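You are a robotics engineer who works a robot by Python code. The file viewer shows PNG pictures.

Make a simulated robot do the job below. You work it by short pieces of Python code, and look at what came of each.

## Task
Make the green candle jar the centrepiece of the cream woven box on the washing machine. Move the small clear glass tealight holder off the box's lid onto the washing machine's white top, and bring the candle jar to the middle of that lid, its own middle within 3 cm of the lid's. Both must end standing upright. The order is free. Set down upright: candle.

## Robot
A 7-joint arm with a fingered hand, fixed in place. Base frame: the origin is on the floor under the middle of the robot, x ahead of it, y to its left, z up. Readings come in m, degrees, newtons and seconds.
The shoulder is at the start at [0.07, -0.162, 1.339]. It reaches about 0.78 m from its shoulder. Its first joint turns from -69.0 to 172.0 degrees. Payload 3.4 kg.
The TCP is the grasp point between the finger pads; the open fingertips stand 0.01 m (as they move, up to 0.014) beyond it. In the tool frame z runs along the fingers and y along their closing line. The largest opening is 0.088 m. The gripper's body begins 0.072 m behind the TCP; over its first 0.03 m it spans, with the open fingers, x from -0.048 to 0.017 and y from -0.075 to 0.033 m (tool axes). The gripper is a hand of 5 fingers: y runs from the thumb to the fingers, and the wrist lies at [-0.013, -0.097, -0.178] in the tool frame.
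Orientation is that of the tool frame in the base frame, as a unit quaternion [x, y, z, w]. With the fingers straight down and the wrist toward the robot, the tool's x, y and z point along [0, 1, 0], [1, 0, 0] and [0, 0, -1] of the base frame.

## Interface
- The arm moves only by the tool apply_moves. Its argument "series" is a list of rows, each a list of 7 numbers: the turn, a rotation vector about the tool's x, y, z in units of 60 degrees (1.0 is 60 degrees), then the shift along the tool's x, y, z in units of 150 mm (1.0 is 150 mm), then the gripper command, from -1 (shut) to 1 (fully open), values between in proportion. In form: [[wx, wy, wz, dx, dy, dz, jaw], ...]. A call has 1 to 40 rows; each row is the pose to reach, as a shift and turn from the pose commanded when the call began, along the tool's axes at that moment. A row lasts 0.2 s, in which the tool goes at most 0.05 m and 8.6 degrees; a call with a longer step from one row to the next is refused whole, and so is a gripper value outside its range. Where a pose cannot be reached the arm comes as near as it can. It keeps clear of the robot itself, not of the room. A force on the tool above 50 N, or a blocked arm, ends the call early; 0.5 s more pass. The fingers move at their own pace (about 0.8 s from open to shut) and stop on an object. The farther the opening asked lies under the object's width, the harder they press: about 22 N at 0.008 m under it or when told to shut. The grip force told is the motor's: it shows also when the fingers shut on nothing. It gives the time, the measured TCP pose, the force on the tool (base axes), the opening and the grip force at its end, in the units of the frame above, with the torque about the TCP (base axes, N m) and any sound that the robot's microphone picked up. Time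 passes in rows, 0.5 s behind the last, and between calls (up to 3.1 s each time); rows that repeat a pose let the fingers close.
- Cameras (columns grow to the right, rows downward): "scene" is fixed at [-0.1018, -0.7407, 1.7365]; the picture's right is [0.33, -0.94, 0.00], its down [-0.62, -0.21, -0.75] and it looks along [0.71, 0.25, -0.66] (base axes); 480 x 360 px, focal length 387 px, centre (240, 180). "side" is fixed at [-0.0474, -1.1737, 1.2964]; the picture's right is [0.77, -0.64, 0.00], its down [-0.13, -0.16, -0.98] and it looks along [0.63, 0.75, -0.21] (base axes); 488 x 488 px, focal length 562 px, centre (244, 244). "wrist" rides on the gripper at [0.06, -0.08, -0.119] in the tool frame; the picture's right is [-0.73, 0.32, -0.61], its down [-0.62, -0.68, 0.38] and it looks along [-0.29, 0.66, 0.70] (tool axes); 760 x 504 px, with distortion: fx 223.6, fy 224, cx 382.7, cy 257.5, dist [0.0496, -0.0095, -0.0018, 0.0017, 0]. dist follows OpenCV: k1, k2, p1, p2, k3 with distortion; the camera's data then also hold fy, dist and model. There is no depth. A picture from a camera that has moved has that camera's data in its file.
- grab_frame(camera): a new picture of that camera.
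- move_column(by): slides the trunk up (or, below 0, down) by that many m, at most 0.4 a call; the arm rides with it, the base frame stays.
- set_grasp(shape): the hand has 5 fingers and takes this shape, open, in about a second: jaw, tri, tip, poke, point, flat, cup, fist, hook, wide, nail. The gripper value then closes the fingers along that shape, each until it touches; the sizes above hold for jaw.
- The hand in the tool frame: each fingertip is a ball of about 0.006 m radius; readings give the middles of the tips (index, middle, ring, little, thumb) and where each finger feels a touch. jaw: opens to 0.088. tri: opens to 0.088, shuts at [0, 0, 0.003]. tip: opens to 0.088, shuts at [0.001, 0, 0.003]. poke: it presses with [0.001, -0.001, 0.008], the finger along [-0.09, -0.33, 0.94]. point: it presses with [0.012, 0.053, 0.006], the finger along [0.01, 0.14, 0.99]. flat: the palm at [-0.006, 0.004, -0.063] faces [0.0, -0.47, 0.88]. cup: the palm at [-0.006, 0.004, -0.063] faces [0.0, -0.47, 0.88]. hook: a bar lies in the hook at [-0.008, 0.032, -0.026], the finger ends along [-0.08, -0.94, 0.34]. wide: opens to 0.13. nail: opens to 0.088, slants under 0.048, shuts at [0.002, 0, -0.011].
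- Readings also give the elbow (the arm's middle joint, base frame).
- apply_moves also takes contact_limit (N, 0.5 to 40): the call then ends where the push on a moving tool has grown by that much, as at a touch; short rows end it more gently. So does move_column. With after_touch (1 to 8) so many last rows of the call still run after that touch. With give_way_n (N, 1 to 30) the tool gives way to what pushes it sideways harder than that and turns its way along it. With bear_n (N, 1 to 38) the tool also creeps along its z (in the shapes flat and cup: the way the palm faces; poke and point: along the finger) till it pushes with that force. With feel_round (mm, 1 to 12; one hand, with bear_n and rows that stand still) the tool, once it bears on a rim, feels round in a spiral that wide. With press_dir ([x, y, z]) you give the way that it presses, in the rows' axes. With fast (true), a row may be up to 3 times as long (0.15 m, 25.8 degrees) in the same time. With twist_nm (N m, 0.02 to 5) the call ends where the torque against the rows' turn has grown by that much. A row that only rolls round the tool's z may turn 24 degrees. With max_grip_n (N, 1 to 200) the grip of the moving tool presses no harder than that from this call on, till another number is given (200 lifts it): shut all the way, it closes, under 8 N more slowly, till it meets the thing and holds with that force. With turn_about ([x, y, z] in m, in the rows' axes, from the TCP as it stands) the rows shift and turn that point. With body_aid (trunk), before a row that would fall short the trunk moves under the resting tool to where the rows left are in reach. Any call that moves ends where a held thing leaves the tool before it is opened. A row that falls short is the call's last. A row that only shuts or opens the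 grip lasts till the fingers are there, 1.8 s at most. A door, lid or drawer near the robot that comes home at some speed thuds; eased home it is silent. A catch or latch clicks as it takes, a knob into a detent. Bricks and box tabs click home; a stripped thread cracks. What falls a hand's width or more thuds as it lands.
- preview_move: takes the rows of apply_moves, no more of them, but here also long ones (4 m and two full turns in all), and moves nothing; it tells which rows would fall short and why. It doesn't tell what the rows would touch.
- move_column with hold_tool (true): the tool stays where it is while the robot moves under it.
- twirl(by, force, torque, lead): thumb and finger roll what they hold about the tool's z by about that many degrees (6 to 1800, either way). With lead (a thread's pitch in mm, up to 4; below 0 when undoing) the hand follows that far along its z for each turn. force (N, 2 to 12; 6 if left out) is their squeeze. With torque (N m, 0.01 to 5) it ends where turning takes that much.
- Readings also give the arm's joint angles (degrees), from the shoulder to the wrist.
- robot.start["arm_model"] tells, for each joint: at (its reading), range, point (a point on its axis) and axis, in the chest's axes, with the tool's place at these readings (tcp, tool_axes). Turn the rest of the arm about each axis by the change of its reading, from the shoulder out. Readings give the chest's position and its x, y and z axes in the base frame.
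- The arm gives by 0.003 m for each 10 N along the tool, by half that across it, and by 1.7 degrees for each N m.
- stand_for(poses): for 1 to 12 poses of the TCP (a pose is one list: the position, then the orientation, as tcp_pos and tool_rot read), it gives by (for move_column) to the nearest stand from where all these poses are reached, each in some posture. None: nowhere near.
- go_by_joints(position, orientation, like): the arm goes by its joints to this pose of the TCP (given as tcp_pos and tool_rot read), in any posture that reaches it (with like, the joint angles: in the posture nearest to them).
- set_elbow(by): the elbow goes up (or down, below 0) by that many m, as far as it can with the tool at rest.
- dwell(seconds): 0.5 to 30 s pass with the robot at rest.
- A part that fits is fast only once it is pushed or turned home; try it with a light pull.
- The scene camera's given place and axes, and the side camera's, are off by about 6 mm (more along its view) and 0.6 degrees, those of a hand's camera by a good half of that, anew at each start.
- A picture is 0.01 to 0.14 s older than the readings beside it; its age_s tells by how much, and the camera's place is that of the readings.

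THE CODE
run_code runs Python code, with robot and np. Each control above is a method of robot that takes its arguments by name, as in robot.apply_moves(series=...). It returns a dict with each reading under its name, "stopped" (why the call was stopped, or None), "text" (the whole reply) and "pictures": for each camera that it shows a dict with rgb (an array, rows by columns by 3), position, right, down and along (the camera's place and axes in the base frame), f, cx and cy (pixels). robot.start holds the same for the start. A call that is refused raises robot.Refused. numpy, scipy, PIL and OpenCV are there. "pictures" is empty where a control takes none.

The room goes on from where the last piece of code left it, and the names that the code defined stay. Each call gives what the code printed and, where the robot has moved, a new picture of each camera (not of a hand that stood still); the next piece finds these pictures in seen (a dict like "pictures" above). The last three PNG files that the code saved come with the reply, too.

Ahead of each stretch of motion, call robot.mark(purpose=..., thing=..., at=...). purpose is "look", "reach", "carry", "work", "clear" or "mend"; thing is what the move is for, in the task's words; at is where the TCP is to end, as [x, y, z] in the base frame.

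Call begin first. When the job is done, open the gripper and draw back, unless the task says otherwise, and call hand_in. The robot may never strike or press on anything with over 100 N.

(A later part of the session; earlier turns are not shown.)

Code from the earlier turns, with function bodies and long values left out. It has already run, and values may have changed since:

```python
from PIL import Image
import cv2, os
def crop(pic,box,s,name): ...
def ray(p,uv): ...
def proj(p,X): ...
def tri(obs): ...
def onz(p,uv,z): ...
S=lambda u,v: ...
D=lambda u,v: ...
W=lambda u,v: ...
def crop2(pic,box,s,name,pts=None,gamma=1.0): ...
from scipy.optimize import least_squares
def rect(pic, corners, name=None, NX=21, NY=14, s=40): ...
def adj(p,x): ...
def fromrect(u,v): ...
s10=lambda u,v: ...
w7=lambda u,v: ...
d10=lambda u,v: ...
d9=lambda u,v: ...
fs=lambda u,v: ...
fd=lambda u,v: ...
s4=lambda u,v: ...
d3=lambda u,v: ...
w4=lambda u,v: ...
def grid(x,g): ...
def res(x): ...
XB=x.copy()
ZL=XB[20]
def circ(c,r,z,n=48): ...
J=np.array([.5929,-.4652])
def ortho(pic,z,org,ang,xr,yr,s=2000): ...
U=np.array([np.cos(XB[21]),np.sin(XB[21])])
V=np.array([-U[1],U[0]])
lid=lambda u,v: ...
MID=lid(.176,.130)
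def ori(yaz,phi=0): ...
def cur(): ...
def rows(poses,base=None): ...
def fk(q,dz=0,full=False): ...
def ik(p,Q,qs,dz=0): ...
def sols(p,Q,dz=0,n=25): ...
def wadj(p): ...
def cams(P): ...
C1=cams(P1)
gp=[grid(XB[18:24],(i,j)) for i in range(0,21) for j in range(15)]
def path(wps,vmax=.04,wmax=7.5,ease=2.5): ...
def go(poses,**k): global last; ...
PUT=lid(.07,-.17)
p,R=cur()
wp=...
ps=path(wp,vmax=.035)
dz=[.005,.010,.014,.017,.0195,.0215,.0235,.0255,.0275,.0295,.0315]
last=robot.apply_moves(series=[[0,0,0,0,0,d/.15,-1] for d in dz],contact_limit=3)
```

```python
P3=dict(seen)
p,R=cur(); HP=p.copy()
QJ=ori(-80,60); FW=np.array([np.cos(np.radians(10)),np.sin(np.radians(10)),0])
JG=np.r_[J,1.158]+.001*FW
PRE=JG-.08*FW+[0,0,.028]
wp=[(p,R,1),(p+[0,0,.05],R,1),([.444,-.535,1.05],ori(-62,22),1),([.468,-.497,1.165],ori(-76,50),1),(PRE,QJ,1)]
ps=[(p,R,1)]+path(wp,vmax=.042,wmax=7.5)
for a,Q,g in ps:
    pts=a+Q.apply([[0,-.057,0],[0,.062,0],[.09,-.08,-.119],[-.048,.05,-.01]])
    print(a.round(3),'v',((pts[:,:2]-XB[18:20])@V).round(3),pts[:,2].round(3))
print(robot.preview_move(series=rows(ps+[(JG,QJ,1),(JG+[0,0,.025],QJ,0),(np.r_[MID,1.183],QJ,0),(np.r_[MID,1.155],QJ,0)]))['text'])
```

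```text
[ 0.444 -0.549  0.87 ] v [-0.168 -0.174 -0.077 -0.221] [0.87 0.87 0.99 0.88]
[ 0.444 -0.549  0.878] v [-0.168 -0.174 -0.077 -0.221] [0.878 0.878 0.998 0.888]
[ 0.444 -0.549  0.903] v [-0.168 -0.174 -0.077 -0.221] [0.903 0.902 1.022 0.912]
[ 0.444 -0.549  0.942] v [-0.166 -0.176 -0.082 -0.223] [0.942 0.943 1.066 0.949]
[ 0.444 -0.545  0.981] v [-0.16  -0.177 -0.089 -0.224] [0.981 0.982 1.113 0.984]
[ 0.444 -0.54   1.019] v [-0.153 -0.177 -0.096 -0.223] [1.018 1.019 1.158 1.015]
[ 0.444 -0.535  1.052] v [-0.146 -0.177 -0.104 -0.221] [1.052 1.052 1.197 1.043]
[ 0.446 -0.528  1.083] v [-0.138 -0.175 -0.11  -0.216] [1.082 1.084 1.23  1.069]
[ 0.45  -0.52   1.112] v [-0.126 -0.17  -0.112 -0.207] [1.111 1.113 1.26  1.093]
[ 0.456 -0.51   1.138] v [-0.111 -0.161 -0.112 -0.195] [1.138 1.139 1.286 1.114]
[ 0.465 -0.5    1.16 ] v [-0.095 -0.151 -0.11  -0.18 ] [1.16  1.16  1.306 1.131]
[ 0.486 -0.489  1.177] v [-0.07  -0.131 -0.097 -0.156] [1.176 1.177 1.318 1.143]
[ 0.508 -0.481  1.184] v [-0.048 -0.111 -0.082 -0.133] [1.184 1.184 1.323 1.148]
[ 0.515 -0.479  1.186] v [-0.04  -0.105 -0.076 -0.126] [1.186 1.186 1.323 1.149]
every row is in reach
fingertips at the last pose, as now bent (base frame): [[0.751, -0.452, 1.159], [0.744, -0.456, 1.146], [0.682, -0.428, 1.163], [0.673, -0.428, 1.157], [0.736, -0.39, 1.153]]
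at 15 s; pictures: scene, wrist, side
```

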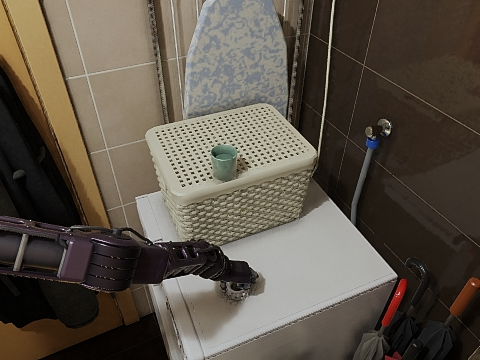

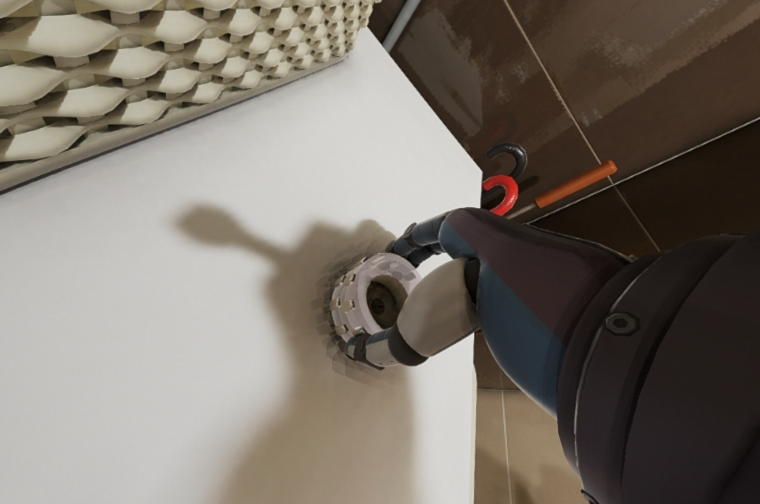

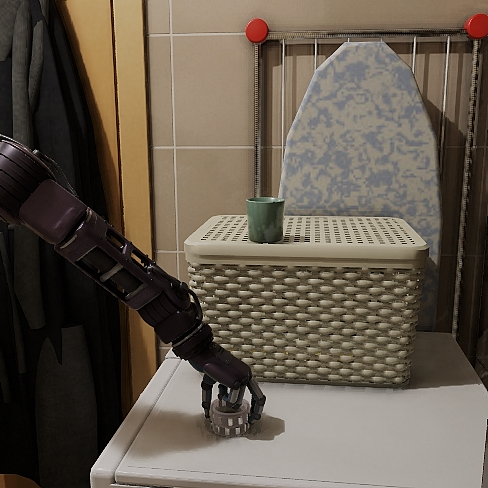

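```python
robot.mark(purpose="clear",thing="tealight holder",at=list(map(float,HP)))
last=robot.apply_moves(series=[[0,0,0,0,0,0,1]]); print(last['width'],last['tcp_pos'],last.get('touch'),last['stopped'])
if last['width']>.08:
    robot.mark(purpose="reach",thing="green candle jar",at=list(map(float,JG)))
    r=go(ps[1:])
    if not r['stopped']:
        last=robot.set_grasp(shape='jaw'); print(last['text'])
```

```text
0.0881 [0.4442, -0.5491, 0.8701] None None
time: 19.8
tcp_pos: [0.5184, -0.4774, 1.1856]
tool_rot: [0.863, 0.076, 0.498, -0.043]
wrist_force: [0.7, -0.2, -0.7]
wrist_torque: [-0.03, 0.01, -0.03]
width: 0.0881
grasp_force: 0.2
shape: tri
fingertips: [[0.0082, 0.0501, 0.0023], [-0.0083, 0.0503, 0.0029], [-0.0212, -0.0062, -0.0469], [-0.0302, -0.0066, -0.052], [-0.0006, -0.0507, 0.0012]]
joint angles: [52.9, 88.7, -72.2, 109.0, 8.4, -49.0, 164.7]
elbow: [0.103, -0.4679, 1.3505]
joints allow a turn about the tool's z of: [90.0, -30.0]
trunk travel left (down, up): [-0.849, 0.091]
chest position: [0.0006, -0.0038, 1.3631]
chest axes: [[1.0, 0.0, -0.0003], [0.0, 1.0, 0.0026], [0.0003, -0.0026, 1.0]]
time: 20.7
tcp_pos: [0.5181, -0.4775, 1.1855]
tool_rot: [0.863, 0.076, 0.498, -0.042]
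wrist_force: [0.2, -0.7, 0.0]
wrist_torque: [0.01, -0.02, -0.01]
width: 0.0881
grasp_force: 0.1
shape: jaw
fingertips: [[0.0047, 0.0505, 0.0017], [-0.0089, 0.0508, 0.0032], [-0.0233, 0.0448, 0.0017], [-0.0364, 0.039, -0.0119], [-0.0006, -0.0507, 0.0012]]
joint angles: [52.8, 88.8, -72.3, 109.0, 8.3, -49.0, 164.7]
elbow: [0.103, -0.4679, 1.3505]
trunk travel left (down, up): [-0.849, 0.091]
chest position: [0.0005, -0.0038, 1.3631]
chest axes: [[1.0, 0.0, -0.0001], [0.0, 1.0, 0.0026], [0.0001, -0.0026, 1.0]]
at 21 s; pictures: scene, wrist, side
```

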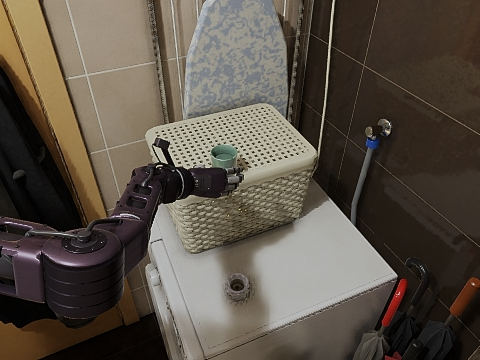

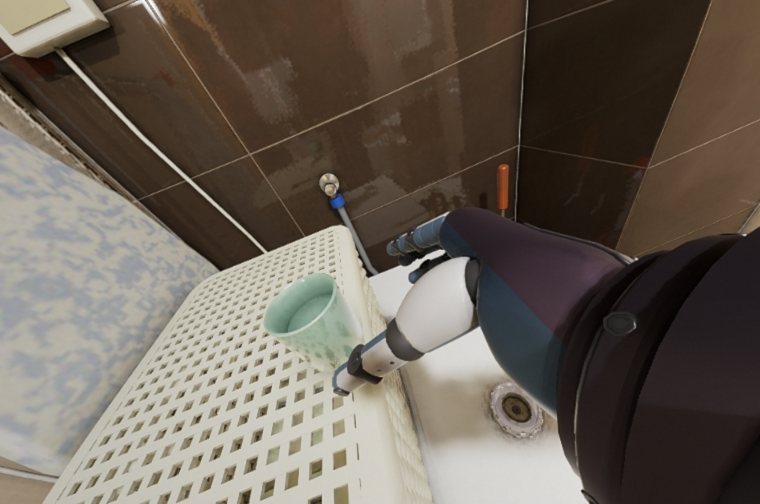

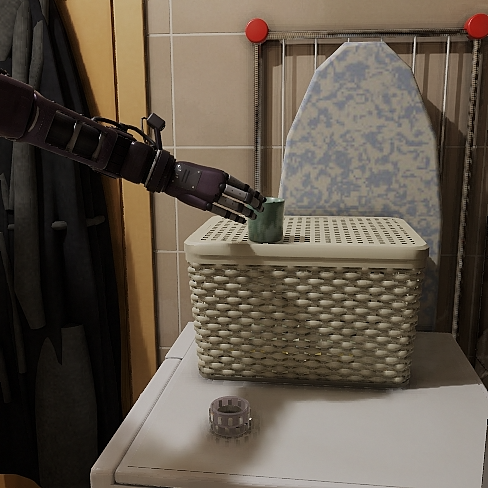

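```python
P4=dict(seen); C4=cams(P4)
pts=np.vstack([circ(J,.0325,1.179),circ(J,.028,ZL+.004),gp])
crop2(C4['wrist'],(230,240,400,410),6,'a.png',pts,1.4)
p,R=cur(); t4=p+R.apply(last['fingertips'])
crop2(C4['side'],(170,150,300,255),8,'b.png',t4,.7)
# commanded pose after the last call = PRE (rows were built from the measured pose)
ps2=path([(p,R,1),(JG,QJ,1)],vmax=.025)
print(robot.preview_move(series=rows(ps2+[(JG+[0,0,.025],QJ,0),(np.r_[MID,1.183],QJ,0),(np.r_[MID,1.155],QJ,0)]))['text'])
```

```text
every row is in reach
fingertips at the last pose, as now bent (base frame): [[0.749, -0.473, 1.159], [0.743, -0.474, 1.146], [0.734, -0.47, 1.135], [0.715, -0.467, 1.13], [0.729, -0.375, 1.155]]
at 21 s; pictures: scene, wrist, side, a.png, b.png
```

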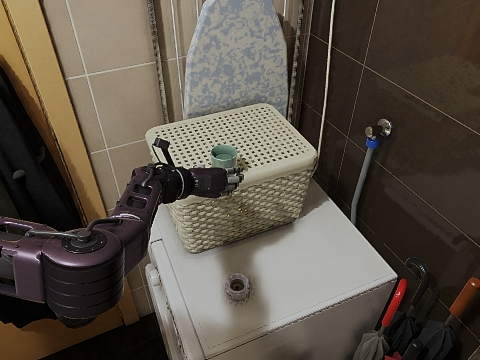

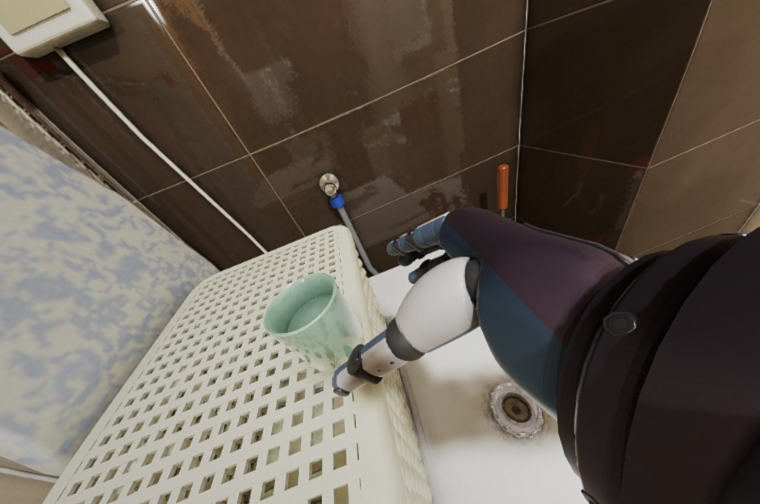

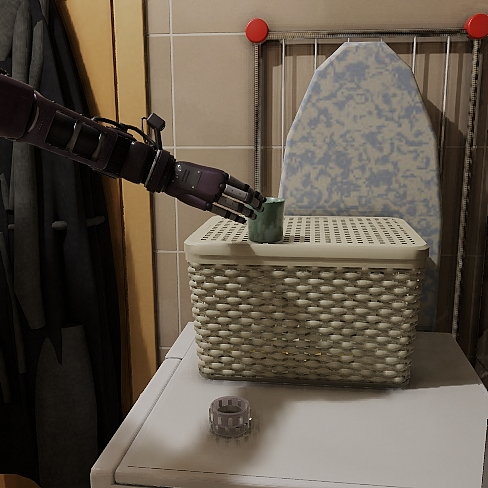

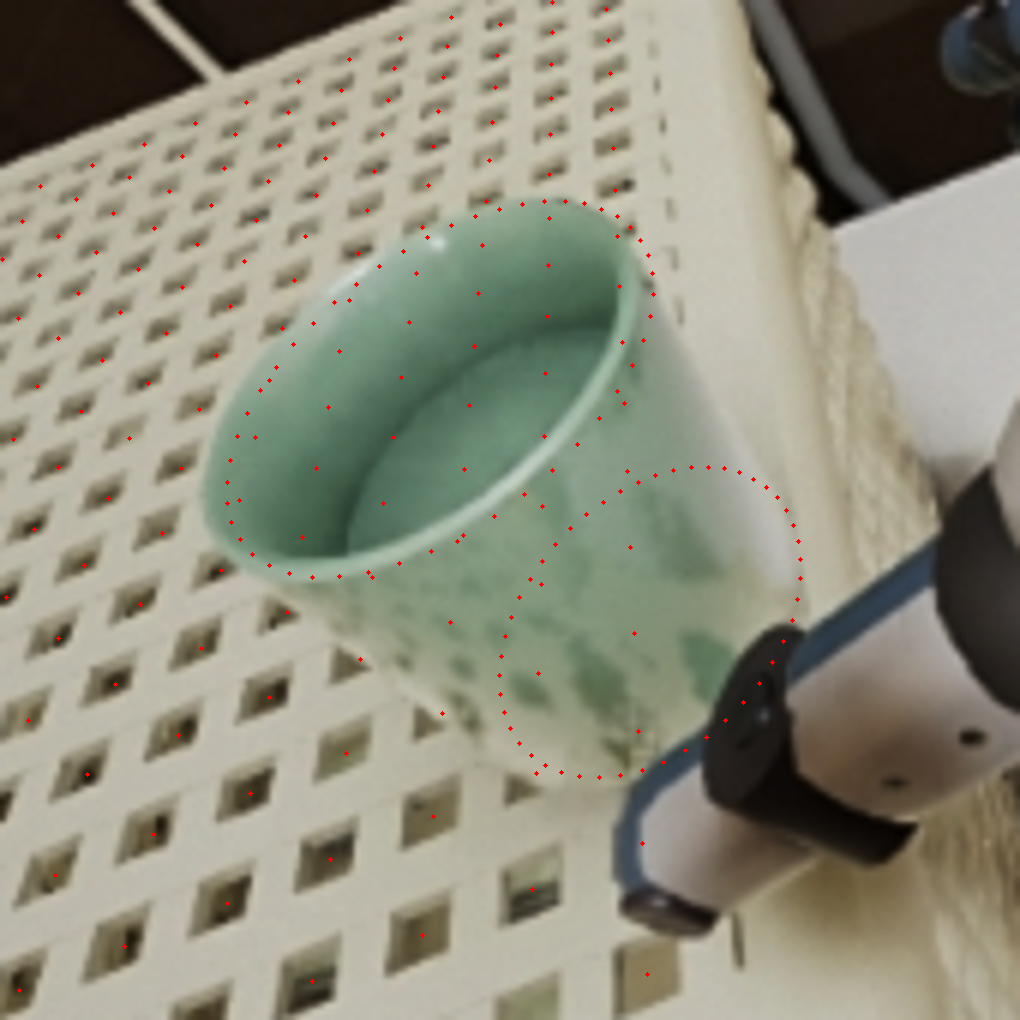

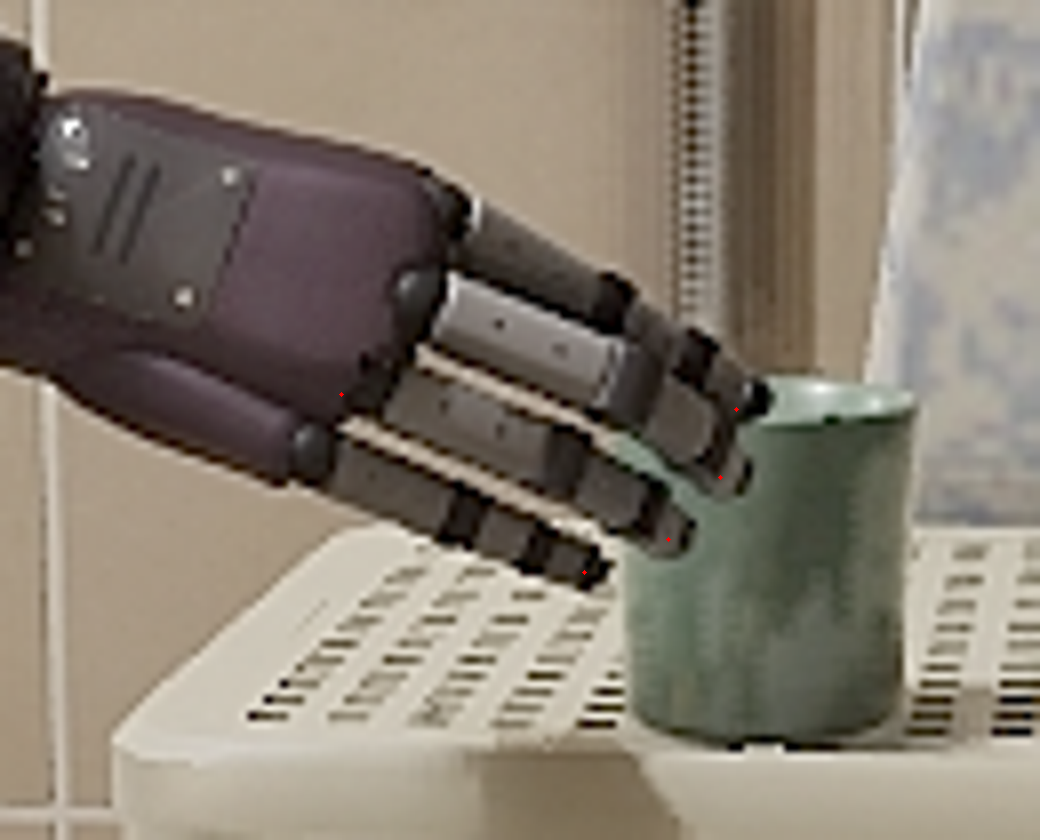

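```python
ra=[(C4['wrist'],(230+u/6,240+v/6)) for u,v in[(203,490),(215,540),(310,582),(430,543),(540,465),(612,382),(643,280),(620,220),(550,198),(440,228),(340,285),(250,370)]]
ra+=[(C1['wrist'],(220+u/3,190+v/3)) for u,v in[(757,600),(712,650),(706,710),(722,800),(790,875),(828,835),(838,760),(822,680),(795,622)]]
s=least_squares(lambda x:[np.linalg.norm(onz(c,uv,x[2])[:2]-x[:2])-x[3] for c,uv in ra],[*J,1.179,.0325],x_scale=.01); print(s.x.round(4),np.abs(s.fun).max())
J2=(s.x[:2]*2+J)/3 if np.linalg.norm(s.x[:2]-J)<.005 else J
JG=np.r_[J2,1.159]+.001*FW; print(JG)
p,R=cur()
r=go(path([(p,R,1),(JG,QJ,1)],vmax=.025))
if not r['stopped'] and np.linalg.norm(np.array(r['tcp_pos'])-JG)<.005 and not r.get('touch'):
    last=robot.apply_moves(series=[[0,0,0,0,0,0,-1]],max_grip_n=12); print(last['text'])
```

```text
[ 0.5955 -0.4641  1.179   0.0333] 0.001228305304132031
[ 0.59559682 -0.46426761  1.159     ]
time: 22.3
tcp_pos: [0.5947, -0.4649, 1.1589]
tool_rot: [0.863, 0.076, 0.498, -0.043]
wrist_force: [0.7, -0.7, 0.6]
wrist_torque: [-0.02, 0.0, -0.02]
width: 0.0881
grasp_force: 0.0
shape: jaw
fingertips: [[0.0047, 0.0505, 0.0017], [-0.0089, 0.0508, 0.0032], [-0.023, 0.0502, 0.0003], [-0.0356, 0.0472, -0.0153], [-0.0006, -0.0507, 0.0012]]
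joint angles: [56.0, 72.7, -72.0, 91.6, 8.4, -47.7, 158.9]
elbow: [0.1736, -0.4504, 1.3082]
joints allow a turn about the tool's z of: [130.0, -50.0]
trunk travel left (down, up): [-0.849, 0.091]
chest position: [0.0004, -0.003, 1.3669]
chest axes: [[1.0, 0.0, -0.0006], [0.0, 1.0, 0.0024], [0.0006, -0.0024, 1.0]]
time: 23.9
tcp_pos: [0.5943, -0.4647, 1.1589]
tool_rot: [0.863, 0.076, 0.498, -0.042]
wrist_force: [0.2, 0.6, 0.0]
mean force: [-0.07, -0.1, -0.01]
wrist_torque: [-0.01, 0.01, 0.0]
width: 0.0602
grasp_force: 11.6
shape: jaw
fingertips: [[0.0049, 0.0341, 0.0027], [-0.0092, 0.0333, 0.0032], [-0.0226, 0.0315, -0.0001], [-0.0355, 0.027, -0.0096], [-0.0006, -0.0388, 0.0031]]
touch: [[0.0049, 0.0303, 0.0016], [-0.0074, 0.03, 0.0028], [-0.0207, 0.0255, 0.0009], -, [0.0005, -0.0335, 0.0008]]
joint angles: [56.0, 72.7, -72.0, 91.7, 8.4, -47.8, 159.0]
elbow: [0.173, -0.4501, 1.3064]
joints allow a turn about the tool's z of: [130.0, -50.0]
trunk travel left (down, up): [-0.853, 0.087]
chest position: [0.0003, -0.0031, 1.3668]
chest axes: [[1.0, 0.0, -0.0005], [0.0, 1.0, 0.0025], [0.0005, -0.0025, 1.0]]
at 24 s; pictures: scene, wrist, side
```

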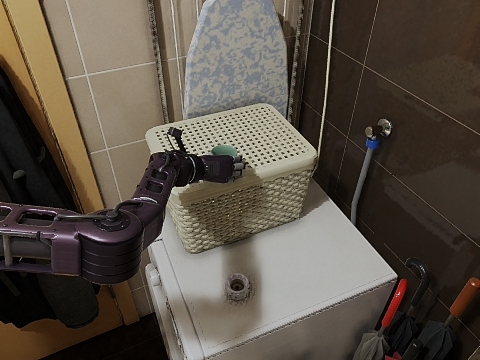

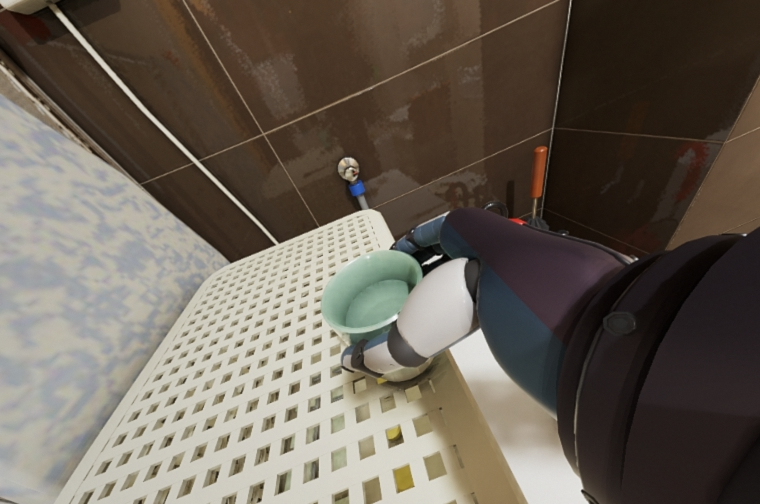

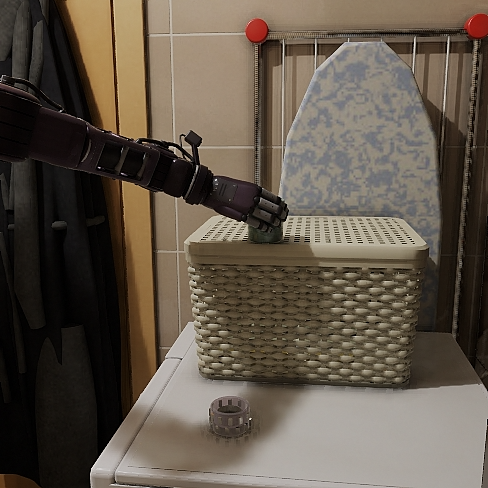

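```python
P5=dict(seen)
p,R=cur(); G0=p.copy()
T=np.r_[MID+(p[:2]-np.array([.5947,-.4635])),p[2]]
robot.mark(purpose="carry",thing="green candle jar",at=list(map(float,T)))
d=T-p
wp=[(p,R,-1),(p+[0,0,.014],R,-1),(p+.2*d+[0,0,.028],R,-1),(p+.8*d+[0,0,.028],R,-1),(T+[0,0,.012],R,-1)]
ps=path(wp,vmax=.025)
print(np.array([a for a,_,_ in ps]).round(3))
r=go(ps)
```

```text
[[ 0.594 -0.465  1.163]
 [ 0.596 -0.464  1.177]
 [ 0.615 -0.459  1.186]
 [ 0.637 -0.453  1.187]
 [ 0.659 -0.446  1.187]
 [ 0.681 -0.44   1.187]
 [ 0.702 -0.434  1.187]
 [ 0.723 -0.428  1.182]
 [ 0.734 -0.425  1.174]
 [ 0.737 -0.424  1.171]]
time: 27.1
tcp_pos: [0.7367, -0.4245, 1.1724]
tool_rot: [0.863, 0.077, 0.497, -0.042]
wrist_force: [0.7, -0.2, -1.9]
wrist_torque: [-0.02, -0.01, 0.02]
width: 0.057
grasp_force: 12.5
shape: jaw
fingertips: [[0.0046, 0.0338, 0.0024], [-0.0098, 0.033, 0.003], [-0.0226, 0.0315, -0.0001], [-0.0356, 0.0297, -0.0098], [-0.0005, -0.0371, 0.0024]]
touch: [[0.0044, 0.03, 0.0023], [-0.009, 0.0298, 0.002], [-0.0219, 0.0266, 0.0013], -, [0.0004, -0.0324, -0.0003]]
joint angles: [68.8, 43.2, -70.5, 51.0, 14.9, -39.7, 140.8]
elbow: [0.3042, -0.3528, 1.2903]
joints allow a turn about the tool's z of: [40.0, -40.0]
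trunk travel left (down, up): [-0.853, 0.087]
chest position: [0.0012, -0.0033, 1.3675]
chest axes: [[1.0, 0.0, -0.0014], [0.0, 1.0, 0.0023], [0.0014, -0.0023, 1.0]]
at 27 s; pictures: scene, wrist, side
```

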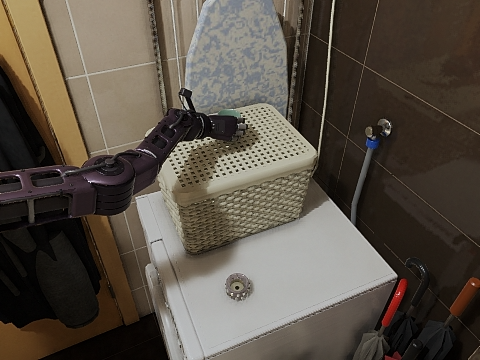

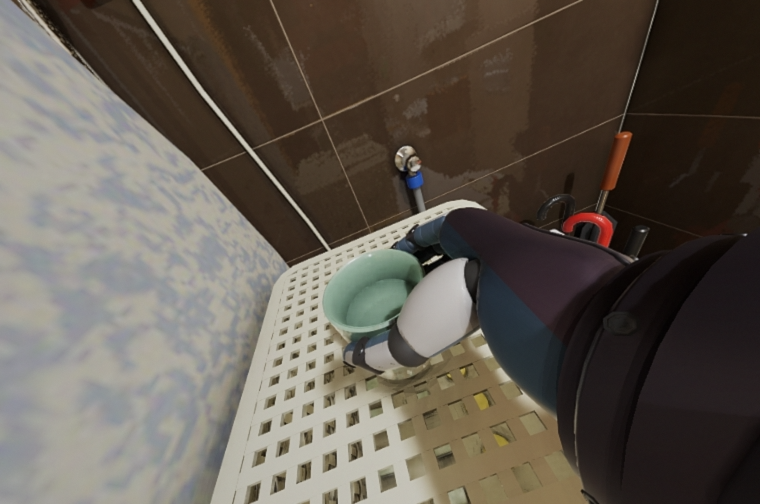

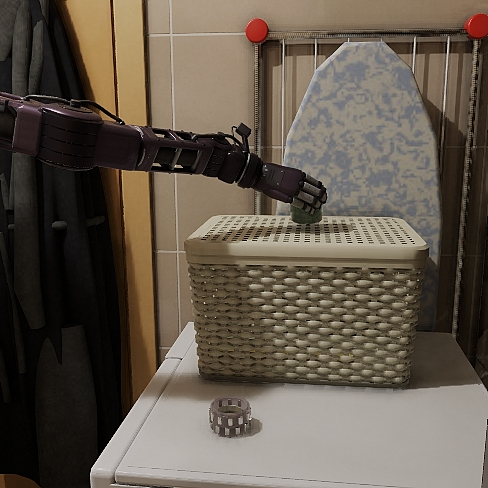

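```python
P6=dict(seen)
p,R=cur()
r=go([(p-[0,0,d],R,-1) for d in (.004,.007,.009,.011,.013,.015,.017,.019,.021)],contact_limit=3)
```

```text
time: 29.1
tcp_pos: [0.7375, -0.4251, 1.1595]
tool_rot: [0.863, 0.077, 0.497, -0.042]
wrist_force: [-0.6, 0.0, 0.3]
wrist_torque: [-0.02, 0.0, 0.02]
width: 0.057
grasp_force: 11.7
shape: jaw
fingertips: [[0.0046, 0.0338, 0.0024], [-0.0098, 0.033, 0.003], [-0.0226, 0.0315, -0.0001], [-0.0356, 0.0297, -0.0098], [-0.0005, -0.0371, 0.0024]]
touch: [[0.004, 0.0306, 0.0013], [-0.0074, 0.0297, 0.002], [-0.0223, 0.0272, 0.0013], -, [-0.0005, -0.0329, -0.0003]]
joint angles: [67.4, 42.0, -69.9, 48.8, 13.3, -38.0, 141.8]
elbow: [0.3025, -0.3484, 1.2808]
joints allow a turn about the tool's z of: [40.0, -30.0]
trunk travel left (down, up): [-0.853, 0.087]
chest position: [0.0009, -0.0029, 1.3675]
chest axes: [[1.0, 0.0, -0.0011], [0.0, 1.0, 0.002], [0.0011, -0.002, 1.0]]
stopped in row 8: the force on the tool changed by as much as was asked; the commanded pose now lies on the row's line, as far along as the tool got
at 29 s; pictures: scene, wrist, side
```

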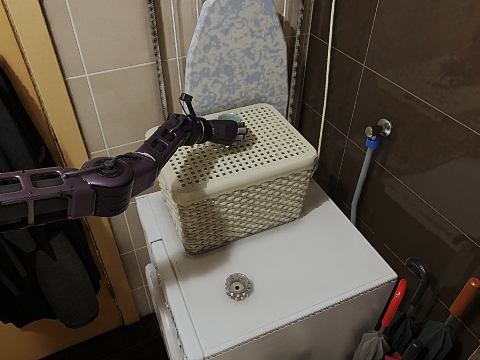

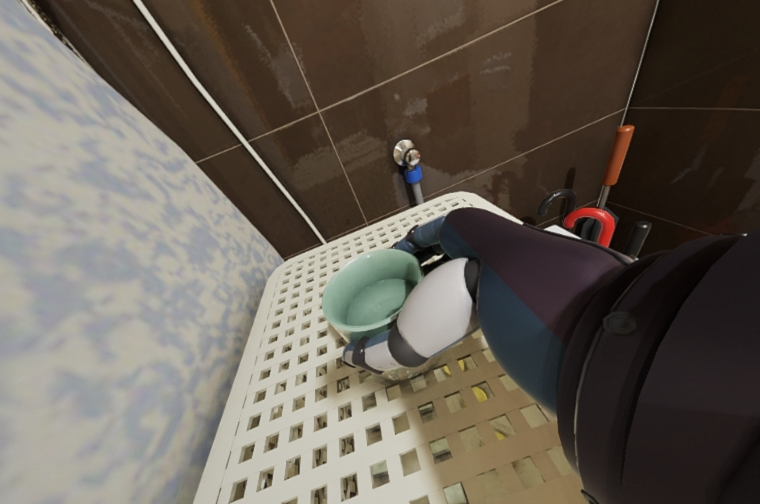

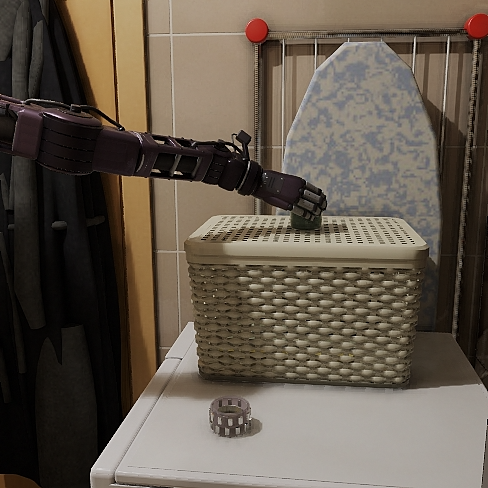

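```python
p,R=cur()
END=p-.19*FW+[0,0,.105]
ps=path([(p,R,1),(p-.06*FW+[0,0,.028],R,1),(END,R,1)],vmax=.035)
pv=robot.preview_move(series=rows(ps)); print(pv['text'])
robot.mark(purpose="clear",thing="green candle jar",at=list(map(float,END)))
last=robot.apply_moves(series=[[0,0,0,0,0,0,1]]); print(last['width'],last['tcp_pos'],last.get('touch'),last['stopped'])
if last['width']>.08 and 'every row' in pv['text']:
    r=go(ps)
```

```text
every row is in reach
fingertips at the last pose, as now bent (base frame): [[0.56, -0.489, 1.266], [0.553, -0.49, 1.254], [0.544, -0.49, 1.243], [0.529, -0.492, 1.237], [0.546, -0.421, 1.261]]
0.0857 [0.7371, -0.4252, 1.1593] None None
time: 33.4
tcp_pos: [0.5509, -0.4574, 1.2619]
tool_rot: [0.862, 0.076, 0.499, -0.042]
wrist_force: [0.3, -0.6, -0.3]
wrist_torque: [0.01, 0.03, 0.02]
width: 0.0857
grasp_force: 0.0
shape: jaw
fingertips: [[0.0051, 0.0486, 0.002], [-0.0093, 0.05, 0.0046], [-0.0229, 0.0495, 0.0008], [-0.0362, 0.0481, -0.0166], [0.0009, -0.0504, 0.0011]]
joint angles: [60.7, 84.1, -63.6, 108.8, 23.2, -57.6, 146.9]
elbow: [0.1252, -0.4639, 1.3522]
joints allow a turn about the tool's z of: [80.0, -60.0]
trunk travel left (down, up): [-0.853, 0.087]
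chest position: [0.0003, -0.0034, 1.3676]
chest axes: [[1.0, 0.0, -0.0004], [0.0, 1.0, 0.0025], [0.0004, -0.0025, 1.0]]
at 33 s; pictures: scene, wrist, side
```

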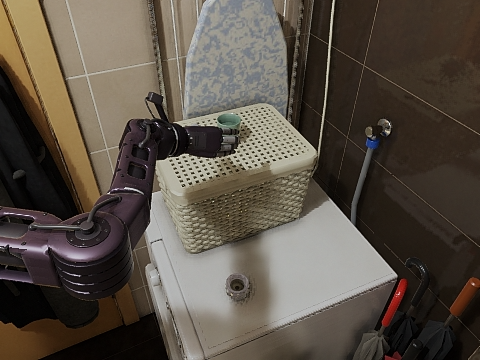

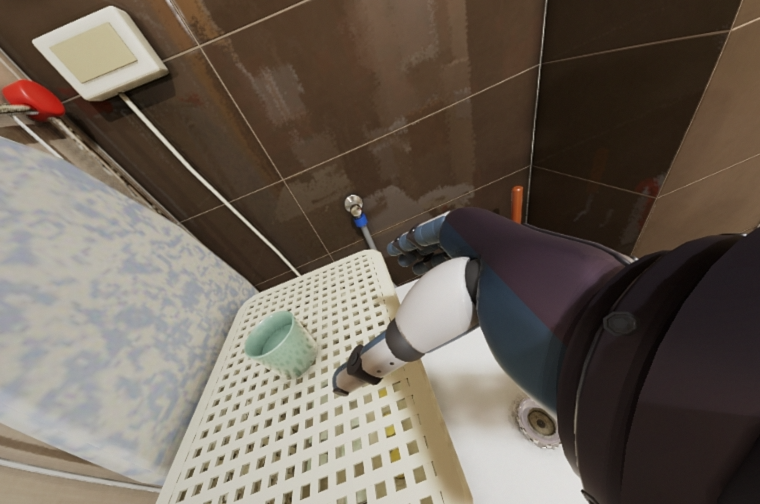

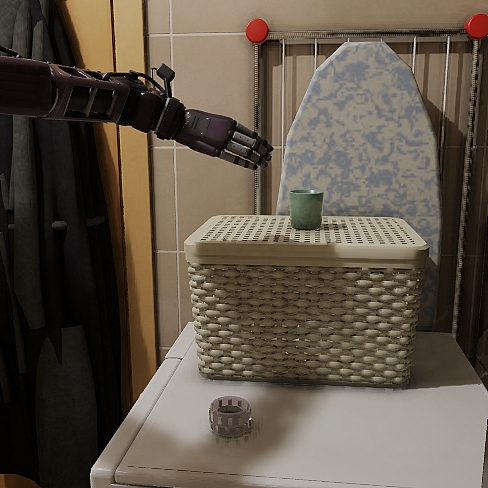

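```python
P7=dict(seen); C7=cams(P7)
X,e=tri([(C7['scene'],(229.2,119.3)),(C7['side'],(307.2,192.5)),(C7['wrist'],(270.5,334))]); print(X,e,'off',np.linalg.norm(X[:2]-MID))
pts=np.vstack([circ(MID,.033,1.179),circ(MID,.029,ZL)])
a=crop2(C7['scene'],(195,95,265,155),7,None,pts); b=crop2(C7['side'],(272,178,342,238),7,None,pts)
Image.fromarray(np.hstack([a,b])).save('a.png')
o=ortho(C7['wrist'],ZL,MID,XB[21],(-.25,.25),(-.2,.2),2000)
cv2.rectangle(o,(500-420,400-320),(500+420,400+320),(255,0,0),1); cv2.circle(o,(500,400),60,(255,0,0),1); Image.fromarray(o).save('b.png')
crop2(C7['side'],(190,380,280,450),9,'c.png',gamma=.8)
```

```text
[ 0.7384 -0.4239  1.1769] [array([-0.3,  0.6]), array([-0.2,  0.3]), array([-1.1, -1.4])] off 0.0013729003865641514
at 33 s; pictures: a.png, b.png, c.png
```

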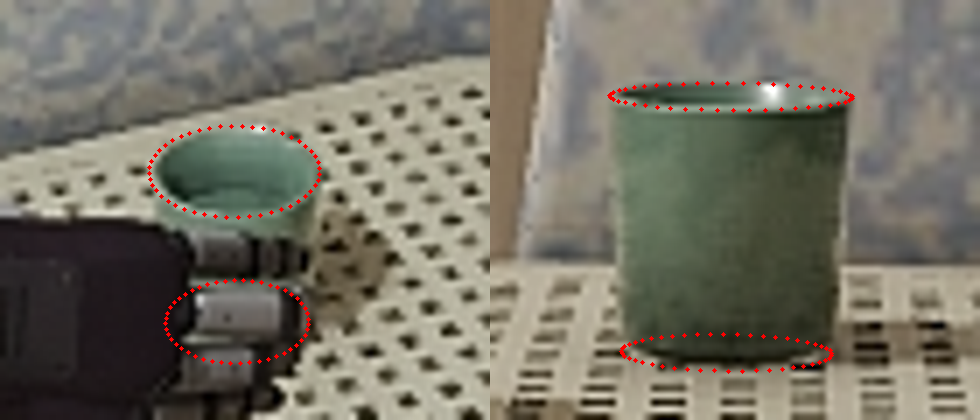

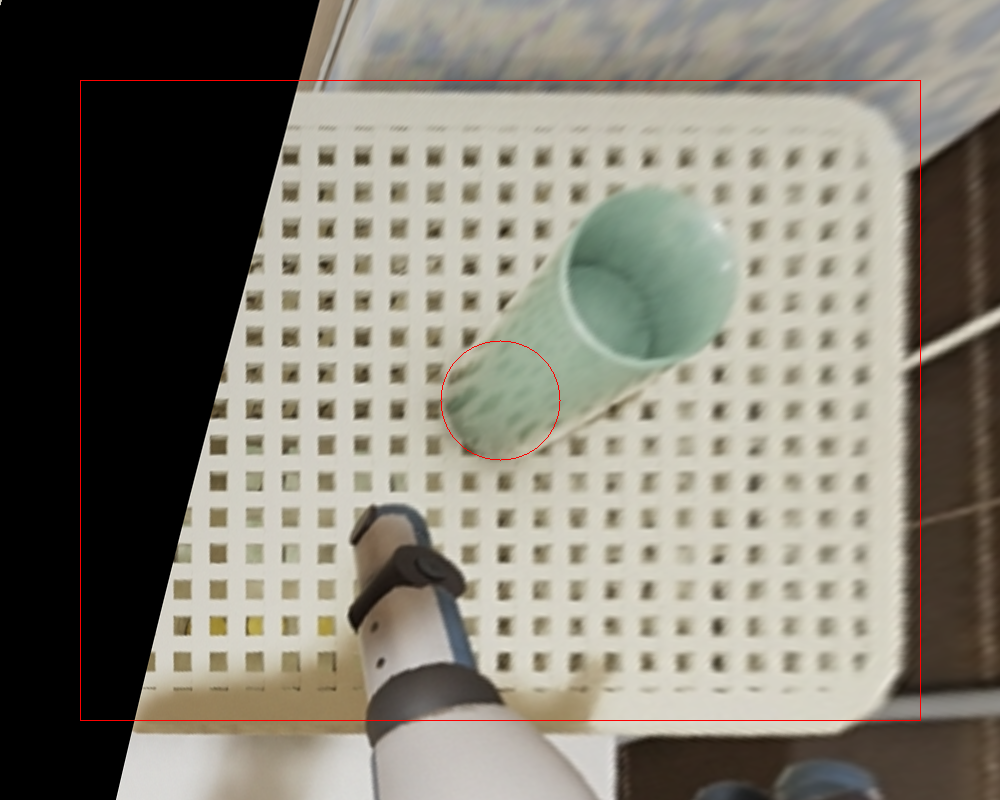

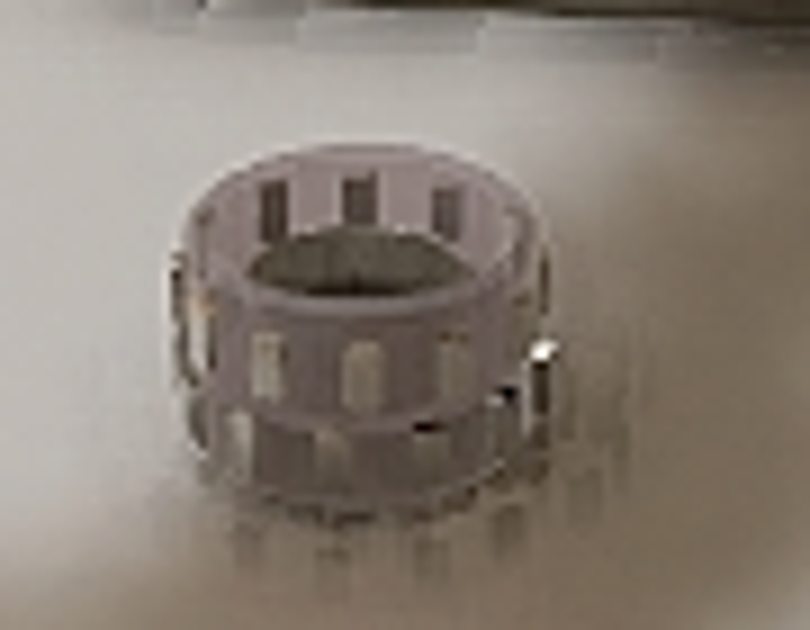

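Request:
hand_in()

```text
Handed in.
```

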